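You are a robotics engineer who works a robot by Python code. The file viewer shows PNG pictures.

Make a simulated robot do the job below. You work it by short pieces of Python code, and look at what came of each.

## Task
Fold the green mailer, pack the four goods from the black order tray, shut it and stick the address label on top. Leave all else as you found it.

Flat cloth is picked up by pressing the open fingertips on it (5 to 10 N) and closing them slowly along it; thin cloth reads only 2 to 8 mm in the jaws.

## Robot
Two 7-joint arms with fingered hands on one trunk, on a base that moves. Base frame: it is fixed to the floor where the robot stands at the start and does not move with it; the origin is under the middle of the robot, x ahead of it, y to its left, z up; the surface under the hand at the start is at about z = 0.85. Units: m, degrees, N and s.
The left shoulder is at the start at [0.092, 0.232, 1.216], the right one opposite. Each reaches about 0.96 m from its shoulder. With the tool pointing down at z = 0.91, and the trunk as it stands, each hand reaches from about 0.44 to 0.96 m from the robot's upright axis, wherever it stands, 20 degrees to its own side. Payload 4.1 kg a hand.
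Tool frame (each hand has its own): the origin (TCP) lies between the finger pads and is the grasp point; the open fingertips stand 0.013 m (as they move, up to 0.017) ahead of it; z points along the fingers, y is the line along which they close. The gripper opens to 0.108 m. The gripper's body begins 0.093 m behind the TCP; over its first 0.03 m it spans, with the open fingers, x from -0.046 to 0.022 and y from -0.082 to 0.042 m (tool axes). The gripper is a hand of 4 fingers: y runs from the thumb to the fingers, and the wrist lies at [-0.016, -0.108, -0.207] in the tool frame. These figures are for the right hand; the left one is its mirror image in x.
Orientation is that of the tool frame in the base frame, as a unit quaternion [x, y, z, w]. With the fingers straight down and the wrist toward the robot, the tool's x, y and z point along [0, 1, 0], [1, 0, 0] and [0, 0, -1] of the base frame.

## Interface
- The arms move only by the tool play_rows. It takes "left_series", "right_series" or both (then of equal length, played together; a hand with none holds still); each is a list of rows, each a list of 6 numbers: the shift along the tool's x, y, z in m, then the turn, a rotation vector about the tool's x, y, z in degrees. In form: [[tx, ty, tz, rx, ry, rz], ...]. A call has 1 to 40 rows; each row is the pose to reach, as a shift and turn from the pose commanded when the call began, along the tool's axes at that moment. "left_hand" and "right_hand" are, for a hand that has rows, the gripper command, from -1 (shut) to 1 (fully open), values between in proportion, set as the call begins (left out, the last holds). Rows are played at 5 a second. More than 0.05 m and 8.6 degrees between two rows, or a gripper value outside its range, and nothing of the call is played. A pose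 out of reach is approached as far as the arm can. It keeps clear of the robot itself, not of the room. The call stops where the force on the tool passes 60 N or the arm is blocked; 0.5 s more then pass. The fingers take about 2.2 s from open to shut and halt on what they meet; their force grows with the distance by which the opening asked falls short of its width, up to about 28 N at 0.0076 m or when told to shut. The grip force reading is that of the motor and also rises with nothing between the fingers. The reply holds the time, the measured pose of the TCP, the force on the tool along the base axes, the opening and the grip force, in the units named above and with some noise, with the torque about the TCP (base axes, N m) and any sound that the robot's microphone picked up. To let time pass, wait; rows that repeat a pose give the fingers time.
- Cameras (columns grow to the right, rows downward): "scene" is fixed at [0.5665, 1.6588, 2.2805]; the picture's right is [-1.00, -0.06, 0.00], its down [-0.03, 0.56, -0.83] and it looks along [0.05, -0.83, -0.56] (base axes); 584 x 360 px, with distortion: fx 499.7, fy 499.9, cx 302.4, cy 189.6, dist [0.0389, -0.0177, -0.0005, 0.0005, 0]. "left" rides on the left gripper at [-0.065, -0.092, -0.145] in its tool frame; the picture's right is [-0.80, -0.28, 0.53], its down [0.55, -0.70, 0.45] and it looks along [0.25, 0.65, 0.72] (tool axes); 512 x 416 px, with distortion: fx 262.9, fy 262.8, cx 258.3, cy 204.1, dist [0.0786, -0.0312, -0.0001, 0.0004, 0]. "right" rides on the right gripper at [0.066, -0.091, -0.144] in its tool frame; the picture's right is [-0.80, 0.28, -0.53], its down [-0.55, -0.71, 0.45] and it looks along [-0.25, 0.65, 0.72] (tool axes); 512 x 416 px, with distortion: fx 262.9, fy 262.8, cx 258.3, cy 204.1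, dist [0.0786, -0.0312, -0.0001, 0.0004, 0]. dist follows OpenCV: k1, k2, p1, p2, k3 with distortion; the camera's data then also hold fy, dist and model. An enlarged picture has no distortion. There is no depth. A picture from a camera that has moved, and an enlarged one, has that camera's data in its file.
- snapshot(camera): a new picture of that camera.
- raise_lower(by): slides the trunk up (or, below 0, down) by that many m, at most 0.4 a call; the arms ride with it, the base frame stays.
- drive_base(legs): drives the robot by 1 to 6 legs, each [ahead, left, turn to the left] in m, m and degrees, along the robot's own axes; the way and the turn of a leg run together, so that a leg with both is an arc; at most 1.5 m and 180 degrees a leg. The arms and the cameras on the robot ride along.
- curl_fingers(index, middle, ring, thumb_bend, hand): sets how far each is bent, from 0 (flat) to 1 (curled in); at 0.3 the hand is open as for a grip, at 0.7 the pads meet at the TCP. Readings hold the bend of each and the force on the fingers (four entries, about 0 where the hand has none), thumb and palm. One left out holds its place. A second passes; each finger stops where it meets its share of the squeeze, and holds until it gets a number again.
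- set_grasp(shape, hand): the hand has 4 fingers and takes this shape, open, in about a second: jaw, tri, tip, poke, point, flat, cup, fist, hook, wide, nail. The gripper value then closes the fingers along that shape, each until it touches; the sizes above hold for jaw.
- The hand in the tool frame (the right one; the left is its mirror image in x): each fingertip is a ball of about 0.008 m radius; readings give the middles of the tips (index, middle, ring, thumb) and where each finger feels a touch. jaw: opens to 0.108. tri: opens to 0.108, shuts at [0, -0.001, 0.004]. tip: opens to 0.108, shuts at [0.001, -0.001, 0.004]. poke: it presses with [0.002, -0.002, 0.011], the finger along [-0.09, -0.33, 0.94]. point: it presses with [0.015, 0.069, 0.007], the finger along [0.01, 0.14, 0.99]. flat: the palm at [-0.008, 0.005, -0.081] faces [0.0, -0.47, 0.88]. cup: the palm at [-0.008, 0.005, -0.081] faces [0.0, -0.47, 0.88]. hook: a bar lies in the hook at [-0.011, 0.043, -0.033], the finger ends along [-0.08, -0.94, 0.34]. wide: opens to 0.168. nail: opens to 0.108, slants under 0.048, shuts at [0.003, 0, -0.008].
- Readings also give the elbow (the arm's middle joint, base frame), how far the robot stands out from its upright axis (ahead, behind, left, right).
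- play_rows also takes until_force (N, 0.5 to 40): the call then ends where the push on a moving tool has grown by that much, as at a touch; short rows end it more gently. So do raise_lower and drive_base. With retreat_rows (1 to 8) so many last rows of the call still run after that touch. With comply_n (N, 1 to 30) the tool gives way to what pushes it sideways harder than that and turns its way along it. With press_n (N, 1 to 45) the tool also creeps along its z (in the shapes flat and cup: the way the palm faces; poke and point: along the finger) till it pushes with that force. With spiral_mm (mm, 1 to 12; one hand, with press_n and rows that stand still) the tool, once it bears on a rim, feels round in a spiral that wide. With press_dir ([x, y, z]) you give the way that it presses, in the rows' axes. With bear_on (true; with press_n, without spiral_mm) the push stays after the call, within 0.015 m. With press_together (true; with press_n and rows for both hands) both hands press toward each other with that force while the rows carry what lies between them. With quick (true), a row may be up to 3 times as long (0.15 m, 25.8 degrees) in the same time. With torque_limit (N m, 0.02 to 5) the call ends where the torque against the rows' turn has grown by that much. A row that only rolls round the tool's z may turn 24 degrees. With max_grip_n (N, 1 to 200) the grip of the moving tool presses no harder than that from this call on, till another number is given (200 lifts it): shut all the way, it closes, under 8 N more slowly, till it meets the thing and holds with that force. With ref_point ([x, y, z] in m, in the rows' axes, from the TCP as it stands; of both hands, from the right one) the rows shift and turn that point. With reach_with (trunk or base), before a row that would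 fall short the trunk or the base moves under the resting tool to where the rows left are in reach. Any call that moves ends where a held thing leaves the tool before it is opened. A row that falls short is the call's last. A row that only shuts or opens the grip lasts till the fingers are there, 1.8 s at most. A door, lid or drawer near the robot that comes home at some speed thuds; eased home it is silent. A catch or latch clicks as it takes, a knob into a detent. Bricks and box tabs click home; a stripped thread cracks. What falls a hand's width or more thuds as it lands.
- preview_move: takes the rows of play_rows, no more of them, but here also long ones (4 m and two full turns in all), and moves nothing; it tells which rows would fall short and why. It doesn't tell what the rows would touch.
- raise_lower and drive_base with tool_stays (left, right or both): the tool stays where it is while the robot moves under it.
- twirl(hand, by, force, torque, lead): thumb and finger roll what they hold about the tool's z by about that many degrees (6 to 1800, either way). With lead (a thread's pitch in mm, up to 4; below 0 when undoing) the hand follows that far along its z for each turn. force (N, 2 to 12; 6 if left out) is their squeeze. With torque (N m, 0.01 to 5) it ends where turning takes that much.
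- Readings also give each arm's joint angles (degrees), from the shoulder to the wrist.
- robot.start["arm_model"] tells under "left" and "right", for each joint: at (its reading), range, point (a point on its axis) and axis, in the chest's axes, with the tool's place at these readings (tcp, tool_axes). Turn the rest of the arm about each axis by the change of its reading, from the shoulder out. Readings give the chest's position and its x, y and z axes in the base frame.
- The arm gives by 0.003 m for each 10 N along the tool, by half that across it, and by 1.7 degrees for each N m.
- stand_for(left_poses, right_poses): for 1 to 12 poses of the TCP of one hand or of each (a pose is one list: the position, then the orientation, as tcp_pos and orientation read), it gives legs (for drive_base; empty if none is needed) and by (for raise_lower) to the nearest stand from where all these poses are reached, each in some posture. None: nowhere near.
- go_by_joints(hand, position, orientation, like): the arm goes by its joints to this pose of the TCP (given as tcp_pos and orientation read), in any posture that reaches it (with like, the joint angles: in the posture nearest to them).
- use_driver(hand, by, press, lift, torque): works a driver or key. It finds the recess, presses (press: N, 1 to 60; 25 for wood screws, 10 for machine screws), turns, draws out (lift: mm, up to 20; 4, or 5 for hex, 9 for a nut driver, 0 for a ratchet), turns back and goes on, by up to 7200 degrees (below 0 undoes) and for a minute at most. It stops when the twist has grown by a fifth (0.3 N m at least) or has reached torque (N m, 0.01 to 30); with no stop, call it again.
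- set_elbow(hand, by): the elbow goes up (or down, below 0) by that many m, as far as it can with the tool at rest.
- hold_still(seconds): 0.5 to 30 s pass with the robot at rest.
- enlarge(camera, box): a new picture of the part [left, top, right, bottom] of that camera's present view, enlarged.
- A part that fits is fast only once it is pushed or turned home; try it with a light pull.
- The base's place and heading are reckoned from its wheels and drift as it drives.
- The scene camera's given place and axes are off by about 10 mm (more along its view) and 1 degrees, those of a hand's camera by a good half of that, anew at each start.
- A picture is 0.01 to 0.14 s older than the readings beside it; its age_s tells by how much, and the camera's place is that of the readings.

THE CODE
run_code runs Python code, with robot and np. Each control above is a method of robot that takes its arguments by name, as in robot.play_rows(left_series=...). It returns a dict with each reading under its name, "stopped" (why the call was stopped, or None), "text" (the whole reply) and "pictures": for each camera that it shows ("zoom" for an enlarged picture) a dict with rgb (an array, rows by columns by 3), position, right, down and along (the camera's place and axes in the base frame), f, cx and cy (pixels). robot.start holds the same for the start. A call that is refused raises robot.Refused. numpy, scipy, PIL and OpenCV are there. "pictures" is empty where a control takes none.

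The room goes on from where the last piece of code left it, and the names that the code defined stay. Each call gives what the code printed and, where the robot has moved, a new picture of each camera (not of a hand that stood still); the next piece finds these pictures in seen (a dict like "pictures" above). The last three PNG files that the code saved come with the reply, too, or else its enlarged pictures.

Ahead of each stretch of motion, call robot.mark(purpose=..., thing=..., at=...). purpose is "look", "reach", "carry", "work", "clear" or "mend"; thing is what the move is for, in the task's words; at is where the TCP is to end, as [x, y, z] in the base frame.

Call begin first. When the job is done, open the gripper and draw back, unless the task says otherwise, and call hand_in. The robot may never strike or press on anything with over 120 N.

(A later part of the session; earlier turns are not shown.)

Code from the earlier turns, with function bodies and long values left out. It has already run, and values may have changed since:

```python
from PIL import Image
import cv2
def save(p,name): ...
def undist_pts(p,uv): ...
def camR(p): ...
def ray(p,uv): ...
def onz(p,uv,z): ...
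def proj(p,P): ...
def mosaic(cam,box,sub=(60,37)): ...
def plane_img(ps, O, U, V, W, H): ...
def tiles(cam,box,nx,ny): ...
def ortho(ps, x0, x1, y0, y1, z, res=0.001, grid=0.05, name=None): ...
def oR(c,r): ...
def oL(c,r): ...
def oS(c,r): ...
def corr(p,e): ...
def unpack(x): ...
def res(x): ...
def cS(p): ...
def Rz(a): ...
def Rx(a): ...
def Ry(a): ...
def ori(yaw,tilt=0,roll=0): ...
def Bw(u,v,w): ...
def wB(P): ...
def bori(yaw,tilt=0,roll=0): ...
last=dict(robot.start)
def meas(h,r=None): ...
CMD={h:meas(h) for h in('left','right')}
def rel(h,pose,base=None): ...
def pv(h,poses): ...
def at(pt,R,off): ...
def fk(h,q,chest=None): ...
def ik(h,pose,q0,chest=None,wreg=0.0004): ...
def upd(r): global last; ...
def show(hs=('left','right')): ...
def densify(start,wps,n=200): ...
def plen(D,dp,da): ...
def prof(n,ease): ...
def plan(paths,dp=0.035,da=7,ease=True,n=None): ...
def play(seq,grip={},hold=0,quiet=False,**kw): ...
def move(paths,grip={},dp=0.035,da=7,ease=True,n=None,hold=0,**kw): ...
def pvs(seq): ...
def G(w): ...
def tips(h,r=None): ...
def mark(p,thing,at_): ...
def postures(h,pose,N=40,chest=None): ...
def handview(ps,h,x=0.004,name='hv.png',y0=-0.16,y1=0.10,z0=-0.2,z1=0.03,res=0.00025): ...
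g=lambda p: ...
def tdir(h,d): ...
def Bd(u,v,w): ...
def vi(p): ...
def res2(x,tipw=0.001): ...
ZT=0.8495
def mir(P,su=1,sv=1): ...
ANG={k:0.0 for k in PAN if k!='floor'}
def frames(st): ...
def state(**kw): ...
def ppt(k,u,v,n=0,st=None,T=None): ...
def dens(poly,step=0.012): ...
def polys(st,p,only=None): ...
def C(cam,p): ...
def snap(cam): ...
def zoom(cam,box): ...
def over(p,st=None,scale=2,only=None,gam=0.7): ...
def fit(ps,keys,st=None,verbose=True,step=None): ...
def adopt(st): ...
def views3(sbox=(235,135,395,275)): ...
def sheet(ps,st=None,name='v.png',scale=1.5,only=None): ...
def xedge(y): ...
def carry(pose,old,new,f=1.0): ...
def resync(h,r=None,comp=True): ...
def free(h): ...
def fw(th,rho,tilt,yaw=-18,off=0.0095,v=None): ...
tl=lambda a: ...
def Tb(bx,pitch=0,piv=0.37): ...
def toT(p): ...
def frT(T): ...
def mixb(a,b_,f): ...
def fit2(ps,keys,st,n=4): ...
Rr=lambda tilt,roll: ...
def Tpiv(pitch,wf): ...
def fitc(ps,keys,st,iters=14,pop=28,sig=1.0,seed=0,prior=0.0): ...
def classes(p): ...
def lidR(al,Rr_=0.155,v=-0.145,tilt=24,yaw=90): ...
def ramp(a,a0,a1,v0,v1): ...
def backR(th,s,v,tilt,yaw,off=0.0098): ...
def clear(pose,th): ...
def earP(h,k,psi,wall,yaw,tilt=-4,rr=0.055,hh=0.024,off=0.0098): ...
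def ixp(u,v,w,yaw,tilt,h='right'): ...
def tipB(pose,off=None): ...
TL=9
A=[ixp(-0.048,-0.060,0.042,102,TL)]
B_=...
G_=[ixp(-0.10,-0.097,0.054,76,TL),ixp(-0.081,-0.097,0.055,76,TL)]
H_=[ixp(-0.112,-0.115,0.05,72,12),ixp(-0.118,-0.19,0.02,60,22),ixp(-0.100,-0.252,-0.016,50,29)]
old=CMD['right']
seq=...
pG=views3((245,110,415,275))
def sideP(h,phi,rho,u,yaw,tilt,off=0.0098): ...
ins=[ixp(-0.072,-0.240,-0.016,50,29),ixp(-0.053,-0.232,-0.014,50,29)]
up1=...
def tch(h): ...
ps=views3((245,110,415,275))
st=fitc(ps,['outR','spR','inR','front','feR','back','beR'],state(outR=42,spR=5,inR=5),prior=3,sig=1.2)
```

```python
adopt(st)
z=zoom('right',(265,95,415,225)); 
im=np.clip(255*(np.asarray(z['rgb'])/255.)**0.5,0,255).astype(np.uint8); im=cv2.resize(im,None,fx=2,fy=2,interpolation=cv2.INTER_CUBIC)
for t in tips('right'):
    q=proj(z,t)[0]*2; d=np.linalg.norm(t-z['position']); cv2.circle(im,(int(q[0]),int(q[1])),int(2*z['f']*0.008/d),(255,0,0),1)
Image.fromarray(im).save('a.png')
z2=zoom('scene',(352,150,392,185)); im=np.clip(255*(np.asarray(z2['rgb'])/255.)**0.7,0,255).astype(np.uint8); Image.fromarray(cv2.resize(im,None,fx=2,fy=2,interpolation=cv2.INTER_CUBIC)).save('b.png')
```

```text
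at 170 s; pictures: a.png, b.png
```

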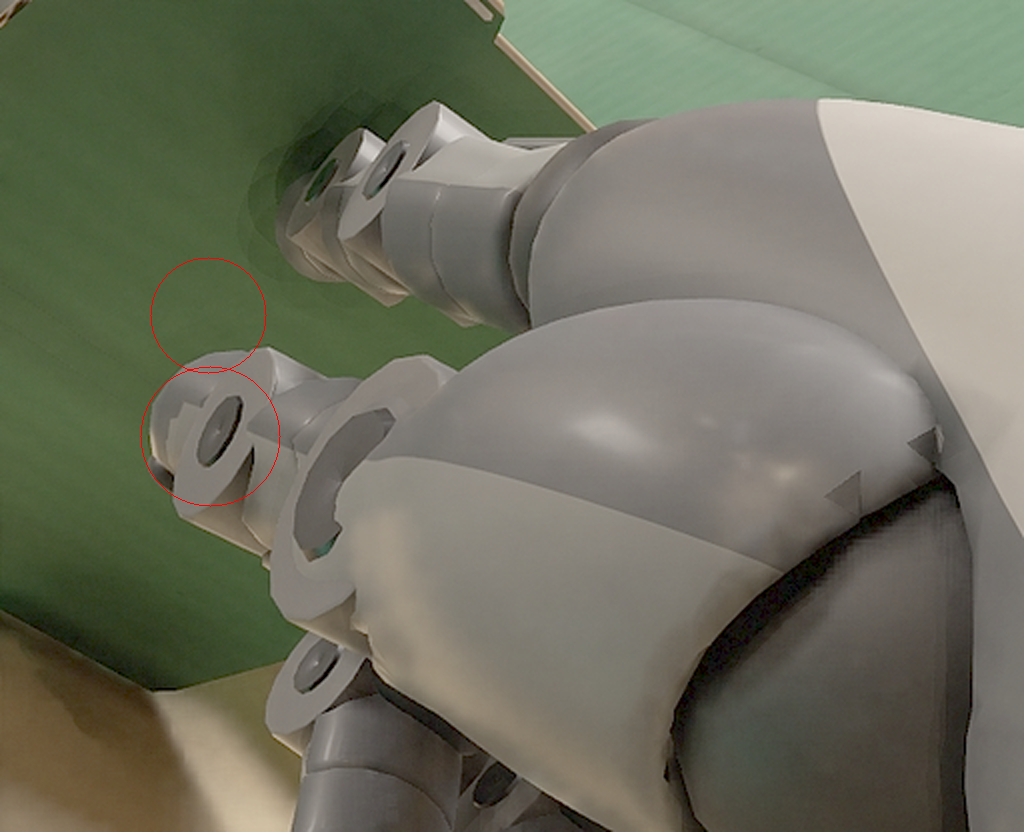

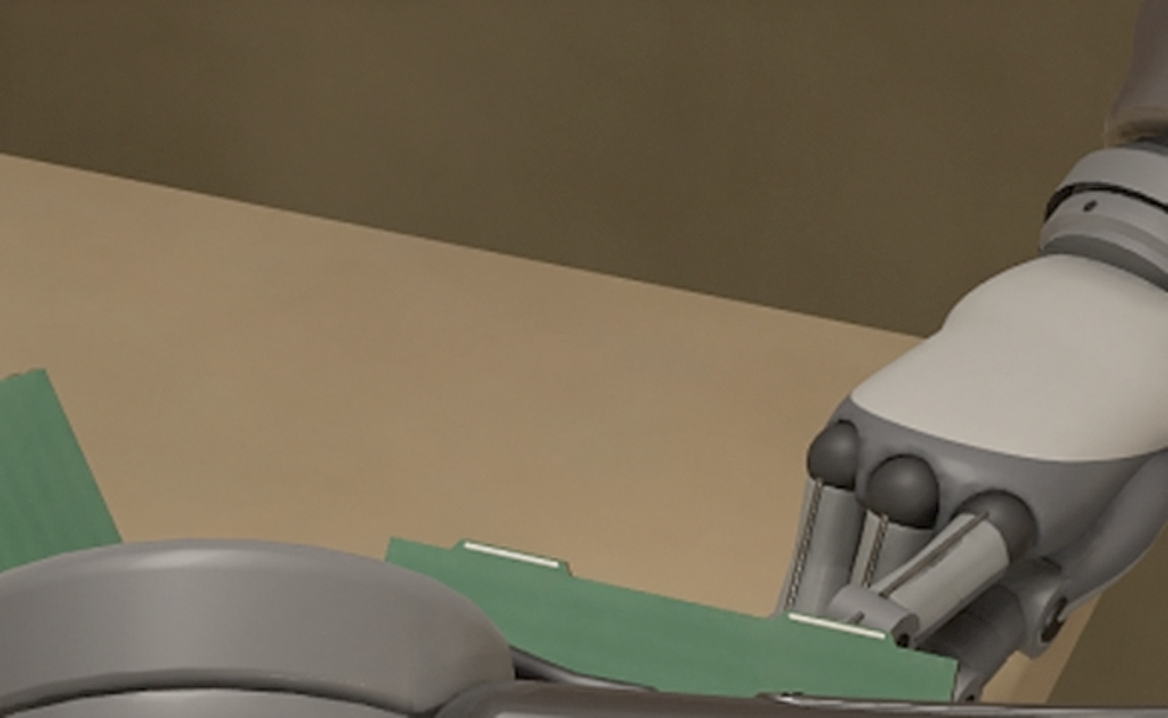

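```python
p_,R_=meas('right'); c=snap('right')
for t in ([0.0123,0.1006,-0.0213],[0.014,0.0938,-0.0159],[0.0148,0.0536,-0.0301],[0.0105,0.021,-0.064]):
    print(t,proj(c,p_+R_@np.array(t)), proj(z,p_+R_@np.array(t))*2)
print(robot.preview_move(right_series=[[0,0,0,0,0,0]])['text'])
ims=[np.asarray(q['rgb'])[95:225,265:415] for q in (pG[1],ps[1],c)]
Image.fromarray(cv2.resize(np.clip(255*(np.hstack(ims)/255.)**0.5,0,255).astype(np.uint8),None,fx=3.5,fy=3.5,interpolation=cv2.INTER_CUBIC)).save('a.png')
```

```text
[0.0123, 0.1006, -0.0213] [[298.3952 137.5929]] [[253.2223 269.7614]]
[0.014, 0.0938, -0.0159] [[291.3482 144.7837]] [[208.3005 315.3807]]
[0.0148, 0.0536, -0.0301] [[291.5745 163.6989]] [[210.2048 436.5501]]
[0.0105, 0.021, -0.064] [[324.2436 169.9166]] [[419.4216 477.3082]]
every row is in reach
right fingertips at the last pose, as now bent (base frame): [[0.313, -0.363, 0.952], [0.254, -0.463, 0.912], [0.263, -0.477, 0.914], [0.279, -0.394, 0.928]]
at 170 s; pictures: scene, right, a.png
```

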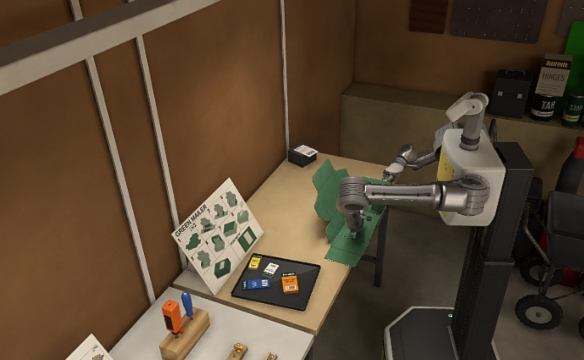

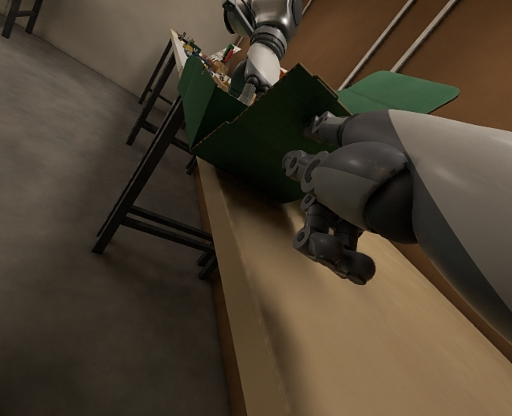

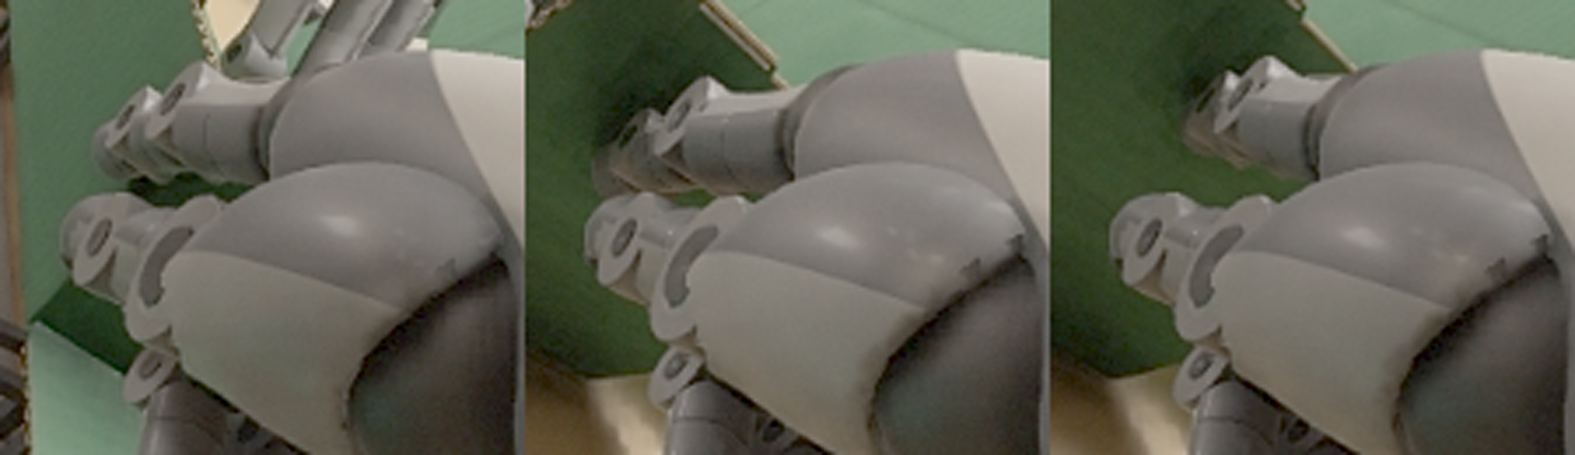

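```python
up2=[sideP('right',*a) for a in [(60,0.132,-0.016,80,33),(70,0.136,-0.009,86,38),(78,0.141,-0.005,89,42),(85,0.146,-0.004,90,45)]]
THF=np.array([0.0148,0.0536,-0.0301])
for p in up2: print(tipB(p), tipB(p,THF), tipB(p,[-0.028,0.010,-0.026]), tipB(p,[-0.016,-0.108,-0.207]))
print(pvs(plan({'right':up2},dp=0.015)))
r=move({'right':up2},dp=0.018)
print(wB(tips('right')[0]),tch('right'),last['right_fingertips'][0],last['right_bend']); show()
ps=views3((245,110,415,275))
st=fitc(ps,['outR','spR','inR','front','feR','back','beR'],state(outR=80,spR=5,inR=5,feR=84,beR=84),prior=3,sig=1.2)
sheet(ps,st,'v.png')
```

```text
[-0.016  -0.1875  0.1108] [-0.0261 -0.2306  0.0925] [ 0.01   -0.2718  0.0654] [-0.0361 -0.4643  0.1529]
[-0.009  -0.1687  0.1258] [-0.0145 -0.2109  0.1038] [ 0.026  -0.2456  0.0737] [-0.0002 -0.4487  0.1437]
[-0.005  -0.1519  0.1372] [-0.0082 -0.1927  0.1123] [ 0.0341 -0.2231  0.0801] [ 0.0184 -0.4316  0.1357]
[-0.004  -0.1355  0.1459] [-0.0065 -0.1749  0.1189] [ 0.0363 -0.2029  0.0852] [ 0.0243 -0.4143  0.1297]
['every row is in reach']
t 172.0 stopped: None
right B [ 0.0075 -0.1924  0.0586] err [-1.1034 -0.4972 -1.144 ] F [-1.0, -0.4, 0.5] M [0.0, -0.02, 0.03] w 0.0333 ff [0.7, 0.0, 0.1, 0.0, 0.0, 0.0]
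["right joints allow a turn about the tool's z of: [140.0, -360.0]"]
[ 0.0021 -0.1368  0.1448] [[0.0078, 0.1095, -0.0218], None, None, None] [0.0051, 0.1003, -0.0218] [0.03, 0.93, 0.93, 0.31]
left B [-0.0036  0.0623  0.0159] err [ 0.375 -0.    10.85 ] F [-0.7, 2.2, 23.4] M [-0.21, -0.09, -0.04] w 0.0676 ff [0.2, 15.0, 0.0, 0.0, 8.0, 0.1]
right B [ 0.0075 -0.1924  0.0586] err [-1.1034 -0.4972 -1.144 ] F [-1.0, -0.4, 0.5] M [0.0, -0.02, 0.03] w 0.0333 ff [0.7, 0.0, 0.1, 0.0, 0.0, 0.0]
{'outR': 80.3, 'spR': 8.1, 'inR': 3.6, 'front': 76.6, 'feR': 86.0, 'back': 63.1, 'beR': 88.0} -116230
at 172 s; pictures: scene, right, v.png
```

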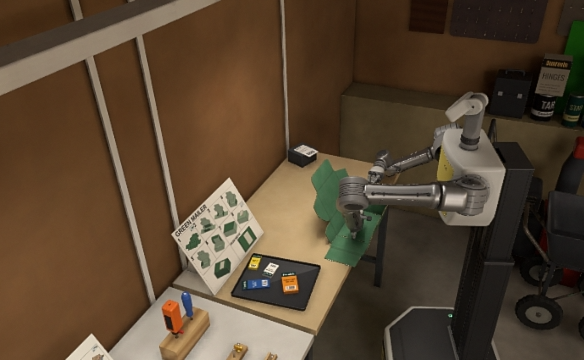

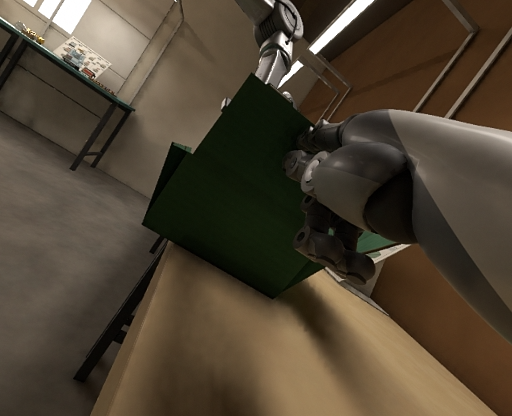

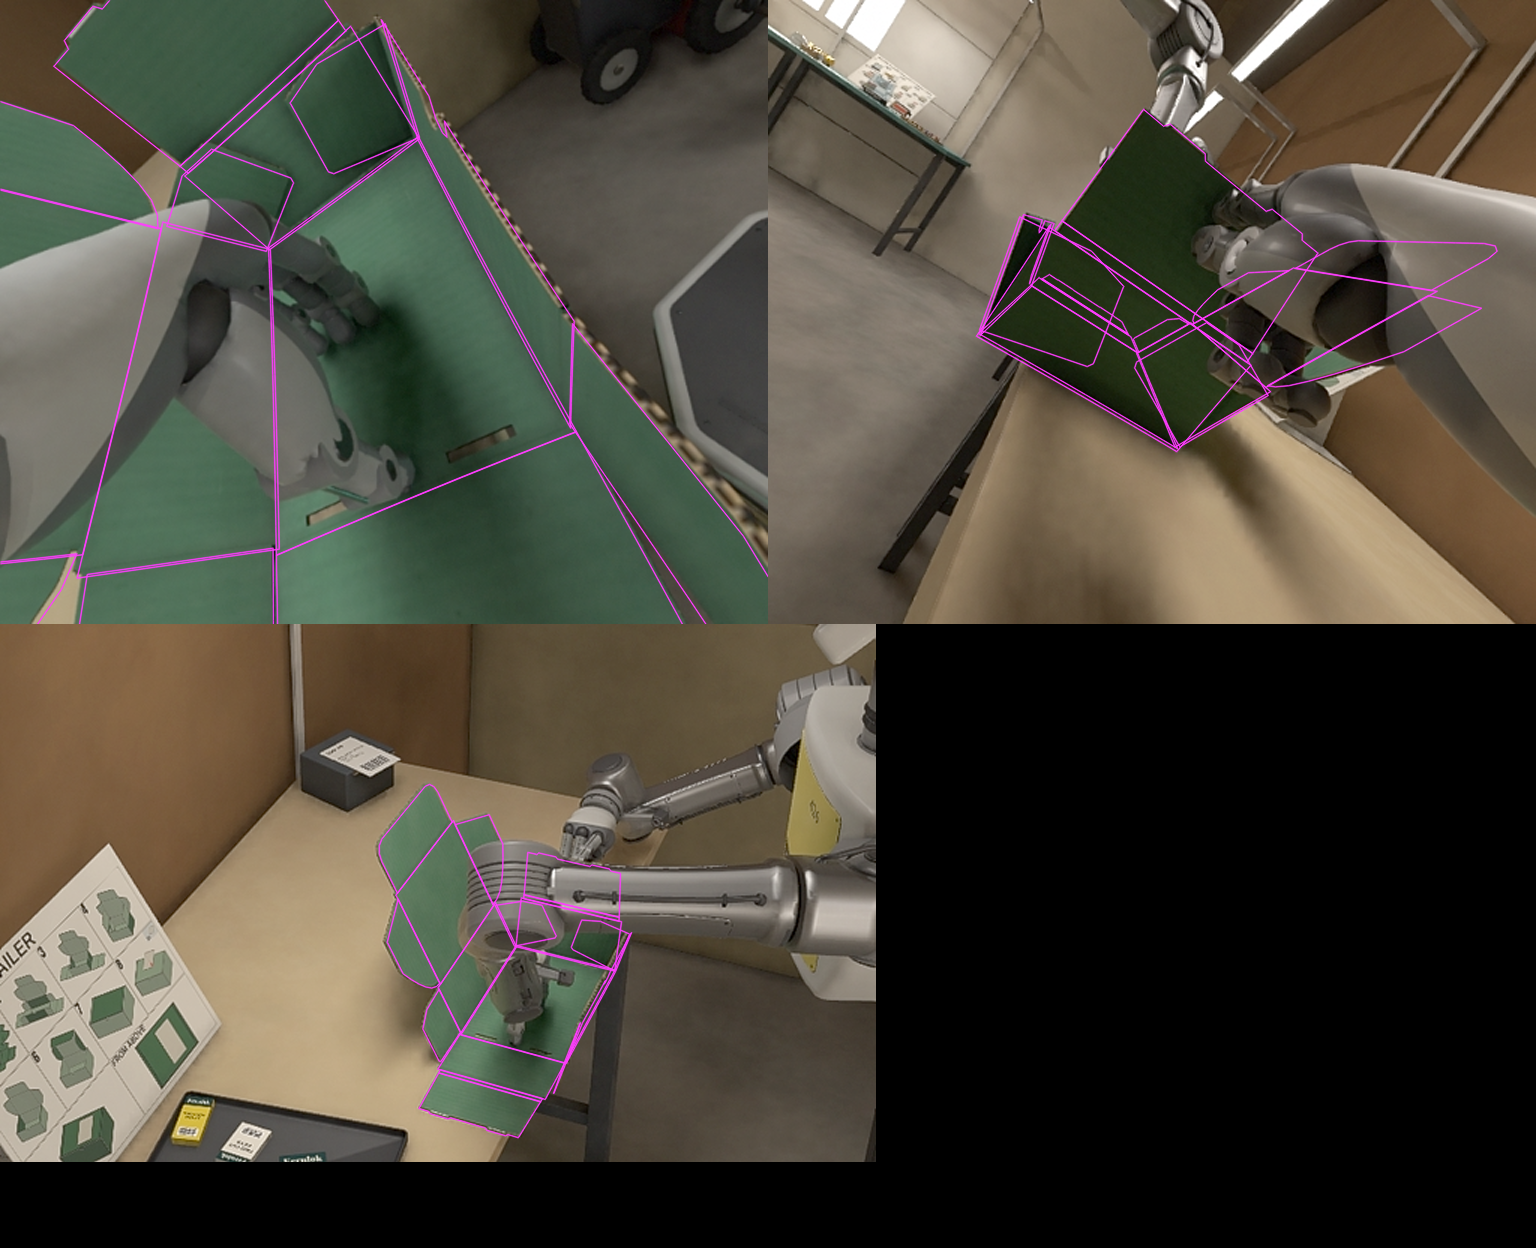

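```python
adopt(st)
def edgeE(phi,beta,L=0.0758):
    a=np.radians([phi,phi+beta/2,phi+beta]); l=np.array([0.0798,0.0067,L])
    return 0.113+l@np.cos(a), 0.00135+l@np.sin(a)
NEST=np.array([0.013,0.071,-0.033])
def nestP(h,phi,beta,tilt,deep=0.0,u=-0.005):
    s=-1 if h=='right' else 1; q,w=edgeE(phi,beta,0.0758-deep)
    return at(Bw(u,s*q,w),bori(-s*90,tilt),NEST*[-s,1,1])
ov=[ixp(-0.004,-0.134,0.162,90,45),ixp(-0.004,-0.128,0.173,90,45),ixp(-0.004,-0.116,0.177,90,45),nestP('right',81,11,45,-0.001)]
for p in ov: print(tipB(p), tipB(p,THF))
r=move({'right':ov},dp=0.012)
print(wB(tips('right')[0]),tch('right'),last['right_fingertips'][0],last['right_bend']); show()
ps=views3((245,110,415,275))
st=fitc(ps,['outR','spR','inR','front','back'],state(),prior=3,sig=1.2)
sheet(ps,st,'v.png')
```

```text
[-0.004 -0.134  0.162] [-0.0065 -0.1735  0.135 ]
[-0.004 -0.128  0.173] [-0.0065 -0.1675  0.146 ]
[-0.004 -0.116  0.177] [-0.0065 -0.1555  0.15  ]
[-0.0043 -0.094   0.1763] [-0.0068 -0.1335  0.1493]
t 173.9 stopped: None
right B [ 0.0056 -0.1497  0.0876] err [-2.1196  1.2146 -2.4691] F [-0.8, -1.0, -1.1] M [0.02, -0.03, 0.0] w 0.0319 ff [0.0, 0.0, 0.0, 0.1, 0.5, 0.0]
["right joints allow a turn about the tool's z of: [110.0, -360.0]"]
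[-0.0069 -0.0936  0.1733] [None, None, None, [0.0079, 0.0568, -0.0212]] [0.0122, 0.1003, -0.021] [0.02, 0.93, 0.93, 0.31]
left B [-0.0034  0.0624  0.0162] err [ 0.575  0.1   11.15 ] F [-0.7, 2.6, 22.7] M [0.0, -0.12, 0.03] w 0.0681 ff [0.0, 12.7, 0.1, 0.0, 10.7, 0.0]
right B [ 0.0056 -0.1497  0.0876] err [-2.1196  1.2146 -2.4691] F [-0.8, -1.0, -1.1] M [0.02, -0.03, 0.0] w 0.0319 ff [0.0, 0.0, 0.0, 0.1, 0.5, 0.0]
{'outR': 82.2, 'spR': 14.0, 'inR': -1.5, 'front': 76.5, 'back': 63.4} -120415
at 174 s; pictures: scene, right, v.png
```

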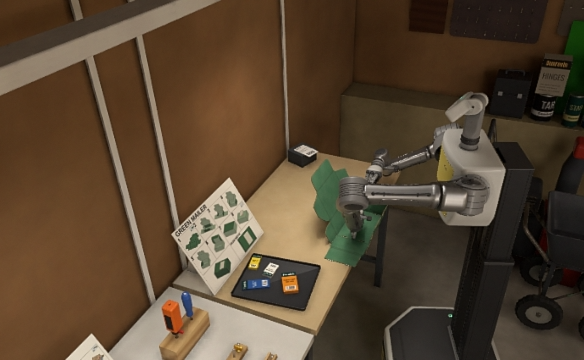

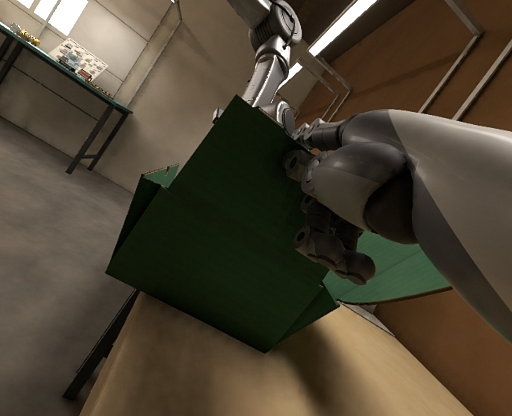

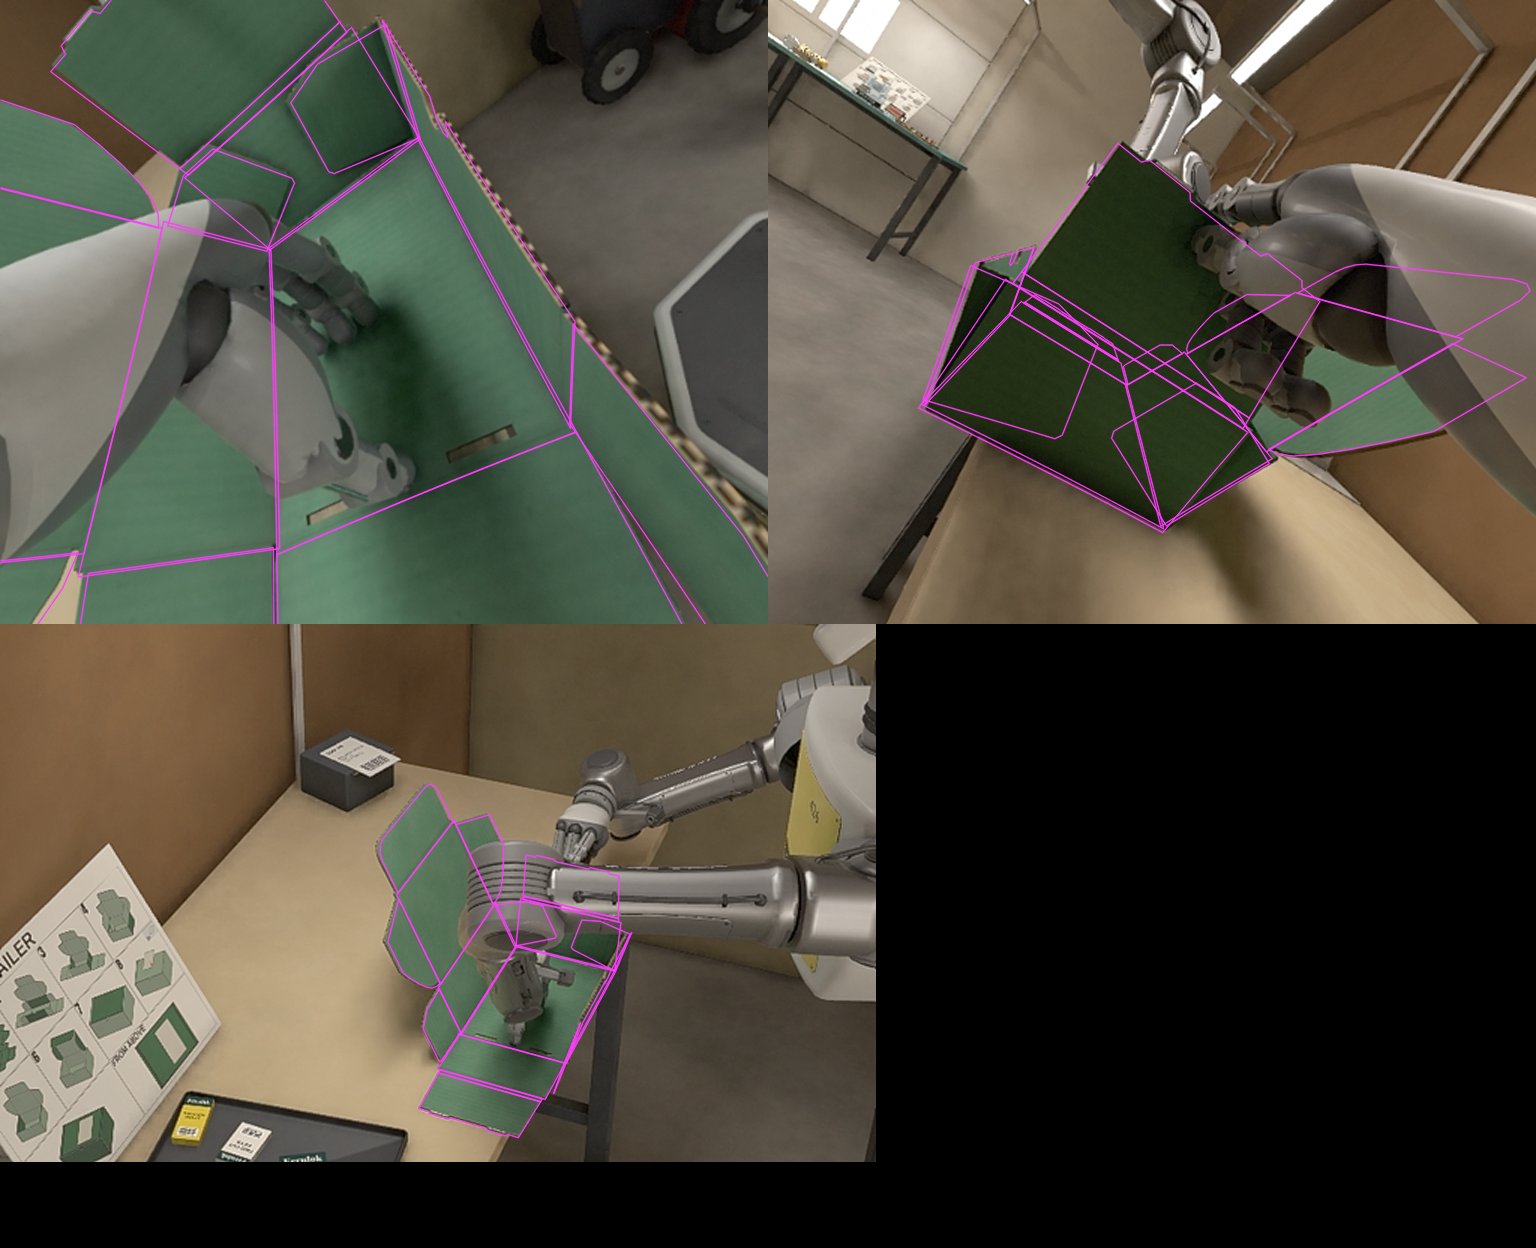

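```python
ANG.update(outR=82,spR=6,inR=6)
p0,R0_=CMD['right']
seq={'right':[(p0+Bd(0,0.0005*i,-0.003*i),R0_) for i in range(1,7)]}
r=play(seq,until_force=2.5)
print(wB(tips('right')[0]),wB(tips('right')[3]),tch('right'),last['right_fingertips'][0],last['right_bend']); show()
ps=views3((245,110,415,275))
st=fitc(ps,['outR','spR','inR','front','back'],state(),prior=3,sig=1.2)
sheet(ps[:2],st,'v.png')
```

```text
t 175.3 stopped: stopped in row 4 (right hand): the force on the tool changed by as much as was asked; the commanded pose now lies on the row's line, as far along as the tool got
right B [ 0.0064 -0.1485  0.0827] err [0. 0. 0.] F [-0.4, -1.0, 0.3] M [0.04, -0.02, 0.0] w 0.0353 ff [0.2, 0.0, 0.0, 0.0, 0.7, 0.0]
["right joints allow a turn about the tool's z of: [110.0, -360.0]", "stopped in row 4 (right hand): the force on the tool changed by as much as was asked; the commanded pose now lies on the row's line, as far along as the tool got"]
[-0.0063 -0.0935  0.1725] [-0.0069 -0.1318  0.141 ] [None, None, None, [0.0097, 0.0575, -0.0202]] [0.0124, 0.1023, -0.0248] [0.0, 0.93, 0.93, 0.32]
left B [-0.0034  0.0624  0.016 ] err [ 0.575 -0.    10.95 ] F [-0.4, 2.8, 23.1] M [-0.22, -0.1, -0.01] w 0.0678 ff [0.0, 14.5, 0.0, 0.1, 8.5, 0.0]
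right B [ 0.0064 -0.1485  0.0827] err [0. 0. 0.] F [-0.4, -1.0, 0.3] M [0.04, -0.02, 0.0] w 0.0353 ff [0.2, 0.0, 0.0, 0.0, 0.7, 0.0]
{'outR': 84.1, 'spR': 7.3, 'inR': 2.3, 'front': 76.4, 'back': 63.4} -118966
at 175 s; pictures: scene, right, v.png
```

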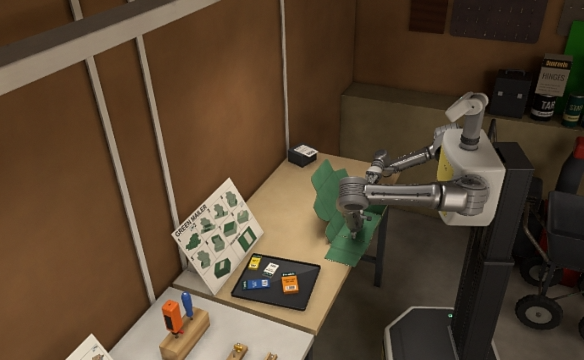

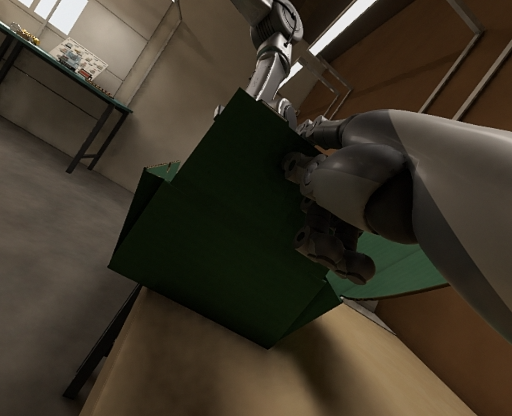

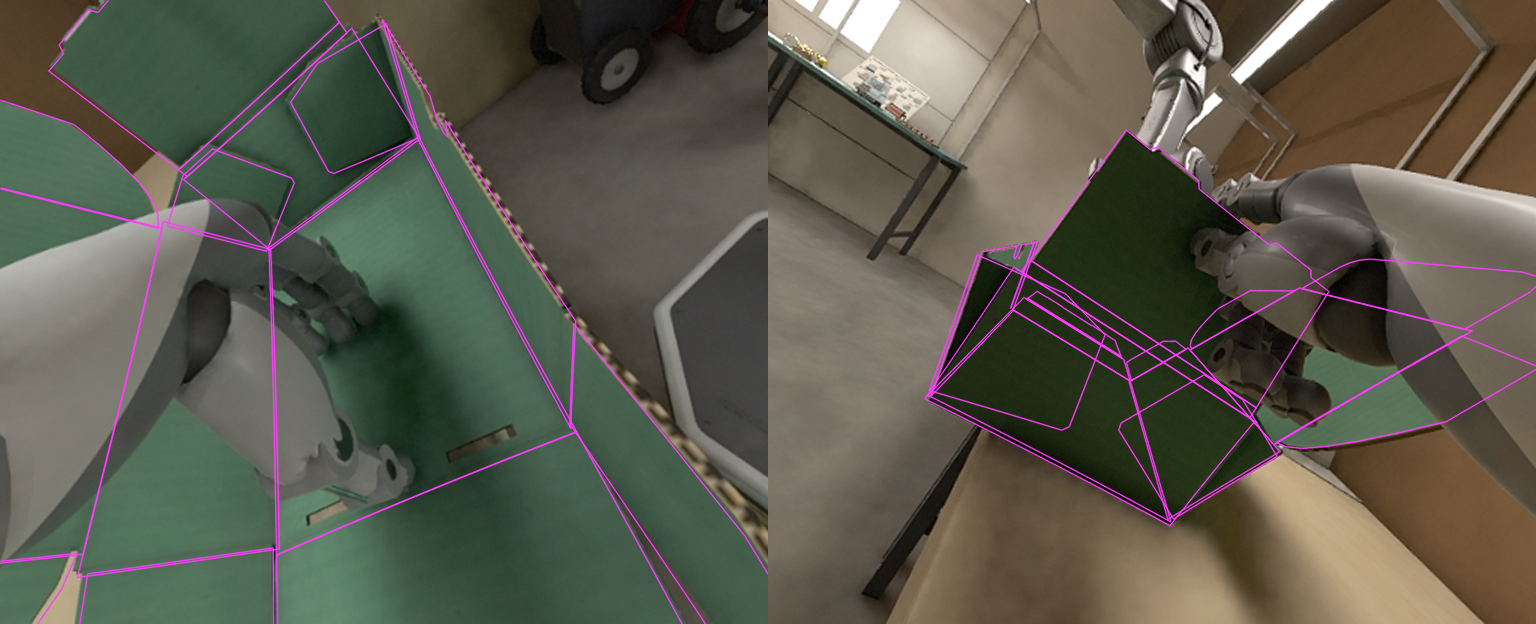

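```python
ANG.update(outR=83.5,spR=5,inR=5.5)
q,w=edgeE(83.5,10.5); p0,R0_=CMD['right']; NEST=R0_.T@(Bw(-0.006,-q,w)-p0); print(NEST,q,w)
f1=[nestP('right',ph,b,45-0.72*(b-10.5),dd,u=-0.006) for ph,b,dd in [(82,14,0.003),(81,20,0.005),(81,28,0.006),(81,38,0.006)]]
for p in f1: print(tipB(p), tipB(p,THF), tipB(p,NEST))
r=move({'right':f1},dp=0.008,da=4)
print(wB(tips('right')[0]),wB(tips('right')[3]),tch('right'),last['right_fingertips'][0],last['right_bend']); show()
ps=views3((245,110,415,275))
st=fitc(ps,['outR','spR','inR','front','back'],state(outR=83,spR=17,inR=17),prior=3,sig=1.2)
sheet(ps[:2],st,'v.png')
```

```text
[ 0.0122  0.079  -0.0345] 0.11689223547860583 0.16295079467412174
[-0.0061 -0.0918  0.1643] [-0.0086 -0.1324  0.139 ] [-0.006  -0.1166  0.1595]
[-0.0061 -0.0867  0.1593] [-0.0086 -0.1291  0.1372] [-0.006  -0.1119  0.1564]
[-0.0061 -0.0769  0.1532] [-0.0086 -0.1213  0.1355] [-0.006  -0.1022  0.1528]
[-0.0061 -0.0653  0.145 ] [-0.0086 -0.1116  0.133 ] [-0.006  -0.0905  0.1478]
t 177.0 stopped: None
right B [ 0.006  -0.1484  0.0851] err [-0.6019 -0.9358  2.1879] F [-0.7, -0.9, 6.8] M [0.22, -0.01, -0.01] w 0.0307 ff [6.9, 0.1, 0.0, 0.1, 5.4, 0.1]
["right joints allow a turn about the tool's z of: [80.0, -220.0]"]
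[-0.0052 -0.0695  0.1444] [-0.0073 -0.1141  0.1327] [[0.0123, 0.0784, -0.0327], None, None, [0.0092, 0.0553, -0.0188]] [0.0115, 0.0968, -0.019] [0.07, 0.93, 0.93, 0.32]
left B [-0.0035  0.0622  0.016 ] err [ 0.475 -0.1   10.95 ] F [0.0, 1.2, 22.9] M [-0.24, -0.07, 0.01] w 0.0673 ff [0.1, 14.6, 0.1, 0.1, 8.4, 0.0]
right B [ 0.006  -0.1484  0.0851] err [-0.6019 -0.9358  2.1879] F [-0.7, -0.9, 6.8] M [0.22, -0.01, -0.01] w 0.0307 ff [6.9, 0.1, 0.0, 0.1, 5.4, 0.1]
{'outR': 76.8, 'spR': 17.1, 'inR': 28.4, 'front': 76.5, 'back': 63.0} -126015
at 177 s; pictures: scene, right, v.png
```

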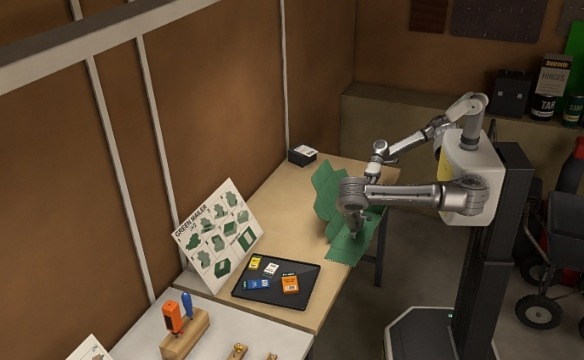

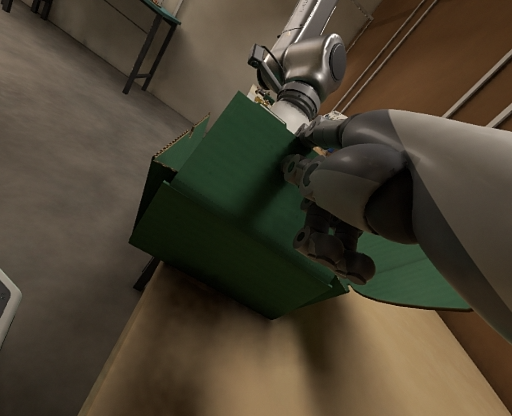

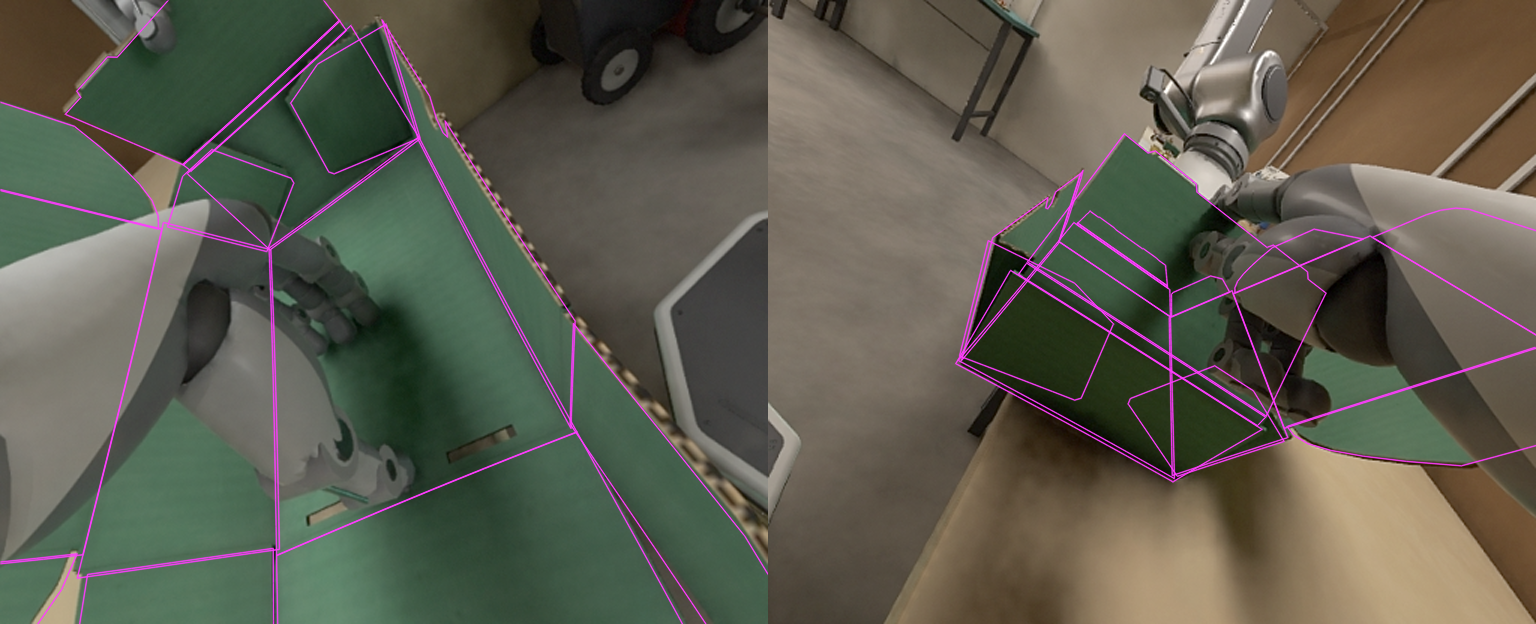

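```python
adopt(st)
f2=[nestP('right',ph,b,t,dd,u=-0.006) for ph,b,t,dd in [(80,52,14,0.004),(80,65,3,0.003),(80,78,-7,0.002),(80,92,-17,0.002)]]
for p in f2: print(tipB(p), tipB(p,THF), tipB(p,NEST))
print(pvs(plan({'right':f2},dp=0.012,da=6)))
r=move({'right':f2},dp=0.012,da=6)
print(wB(tips('right')[0]),wB(tips('right')[3]),tch('right'),last['right_fingertips'][0],last['right_bend']); show()
ps=views3((245,110,415,275))
st=fitc(ps,['outR','spR','inR','front','back'],state(outR=78,spR=42,inR=50),prior=3,sig=1.2)
sheet(ps,st,'v.png')
```

```text
[-0.0061 -0.0528  0.1321] [-0.0086 -0.1006  0.1293] [-0.006  -0.077   0.1397]
[-0.0061 -0.0424  0.1158] [-0.0086 -0.0898  0.1221] [-0.006  -0.0647  0.1279]
[-0.0061 -0.0354  0.0977] [-0.0086 -0.081   0.1121] [-0.006  -0.0552  0.1134]
[-0.0061 -0.0331  0.0767] [-0.0086 -0.0755  0.0988] [-0.006  -0.0498  0.0956]
['every row is in reach']
t 179.5 stopped: None
right B [ 0.0059 -0.1329  0.0932] err [0.6999 2.5427 7.4852] F [1.0, 4.1, 19.2] M [1.16, -0.19, 0.03] w 0.0333 ff [13.6, 0.0, 0.1, 0.0, 16.8, 0.0]
["right joints allow a turn about the tool's z of: [10.0, -270.0]"]
[-0.0068 -0.0292  0.089 ] [-0.0077 -0.0737  0.1076] [[0.013, 0.0823, -0.0351], None, None, [0.014, 0.0563, -0.0207]] [0.0132, 0.1012, -0.0228] [0.03, 0.93, 0.93, 0.32]
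left B [-0.0035  0.0627  0.0163] err [ 0.575  0.4   11.25 ] F [1.5, 0.4, 23.4] M [-0.26, -0.09, -0.04] w 0.0678 ff [0.0, 14.7, 0.0, 0.0, 8.1, 0.0]
right B [ 0.0059 -0.1329  0.0932] err [0.6999 2.5427 7.4852] F [1.0, 4.1, 19.2] M [1.16, -0.19, 0.03] w 0.0333 ff [13.6, 0.0, 0.1, 0.0, 16.8, 0.0]
{'outR': 81.6, 'spR': 38.1, 'inR': 57.8, 'front': 76.7, 'back': 63.2} -131015
at 179 s; pictures: scene, right, v.png
```

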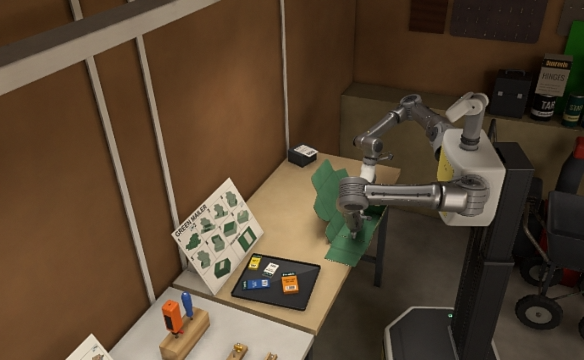

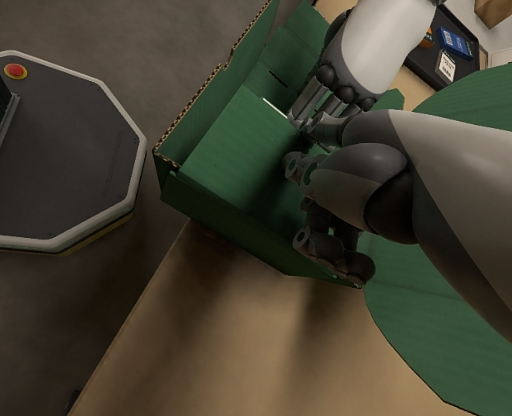

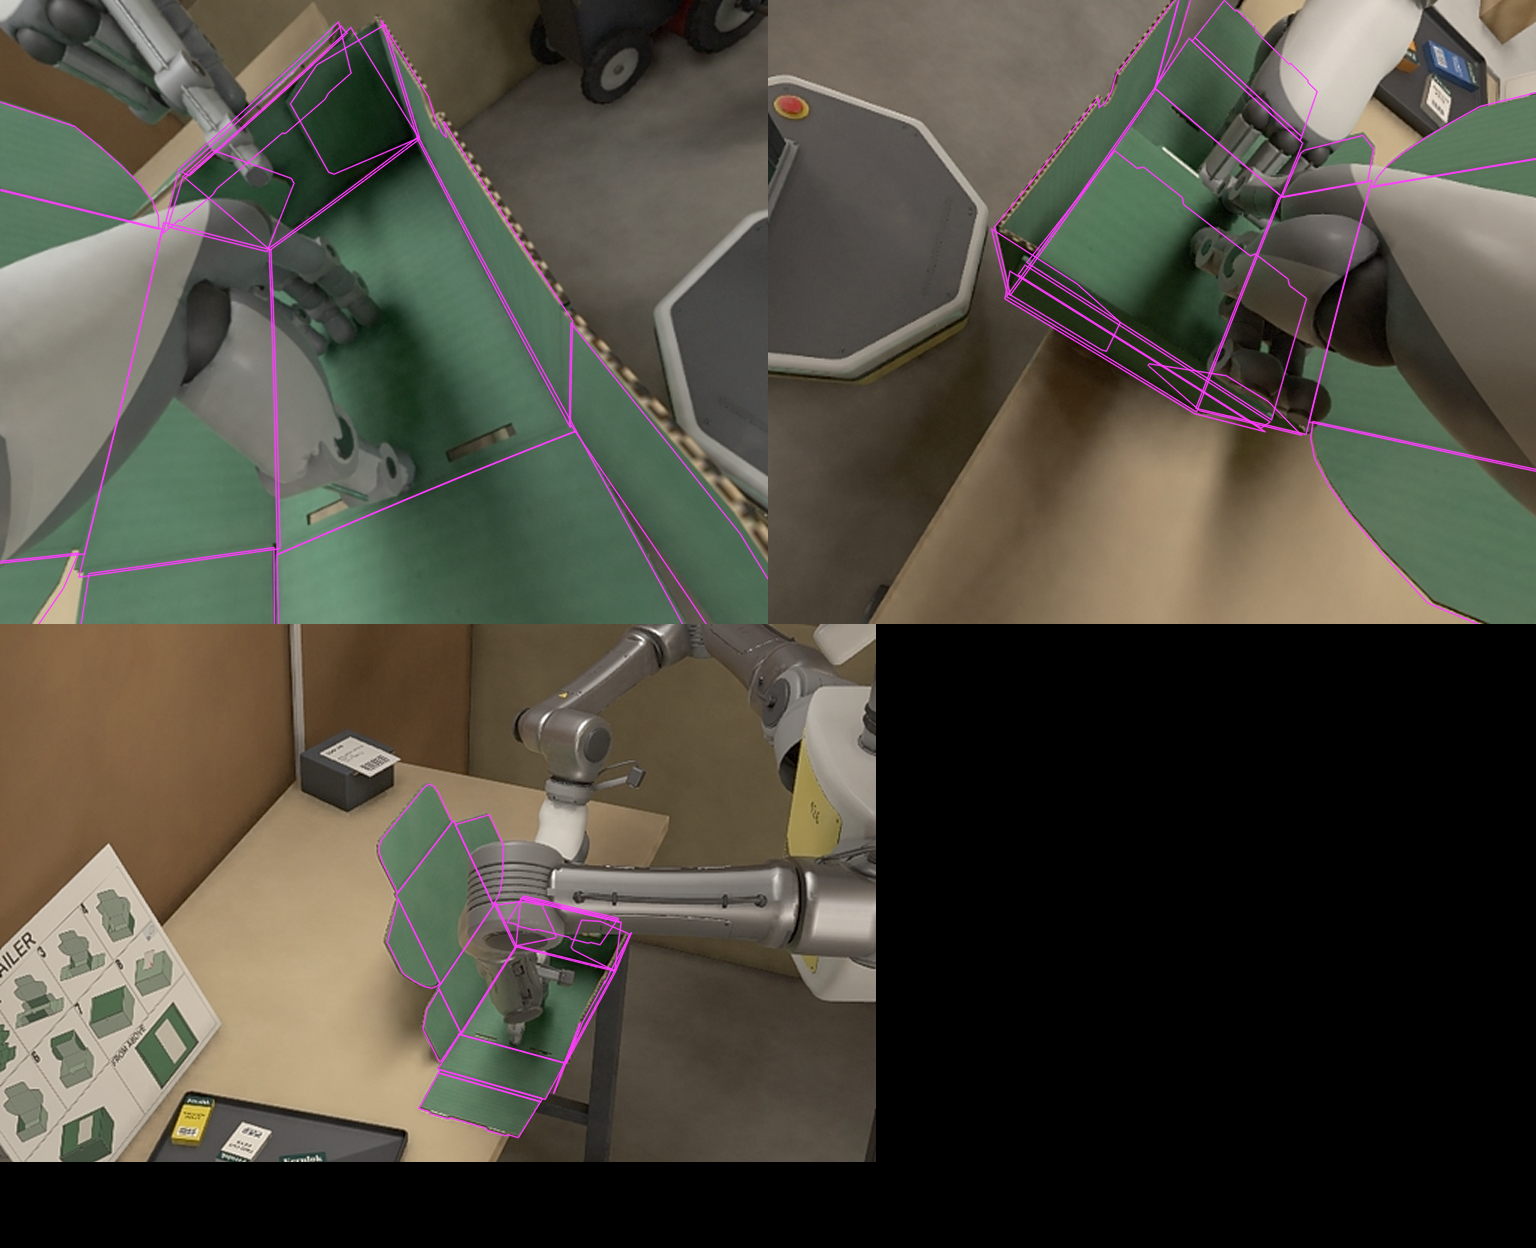

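```python
def big(cam,box,name,sc=2,gam=0.5,st=False,only=None):
    z=zoom(cam,box); Image.fromarray(over(z,st,sc,only,gam)).save(name); return z
za=big('left',(90,0,290,170),'a.png')
zb=big('right',(140,120,260,250),'b.png')
zc=big('right',(250,220,400,320),'c.png')
```

```text
at 179 s; pictures: a.png, b.png, c.png
```

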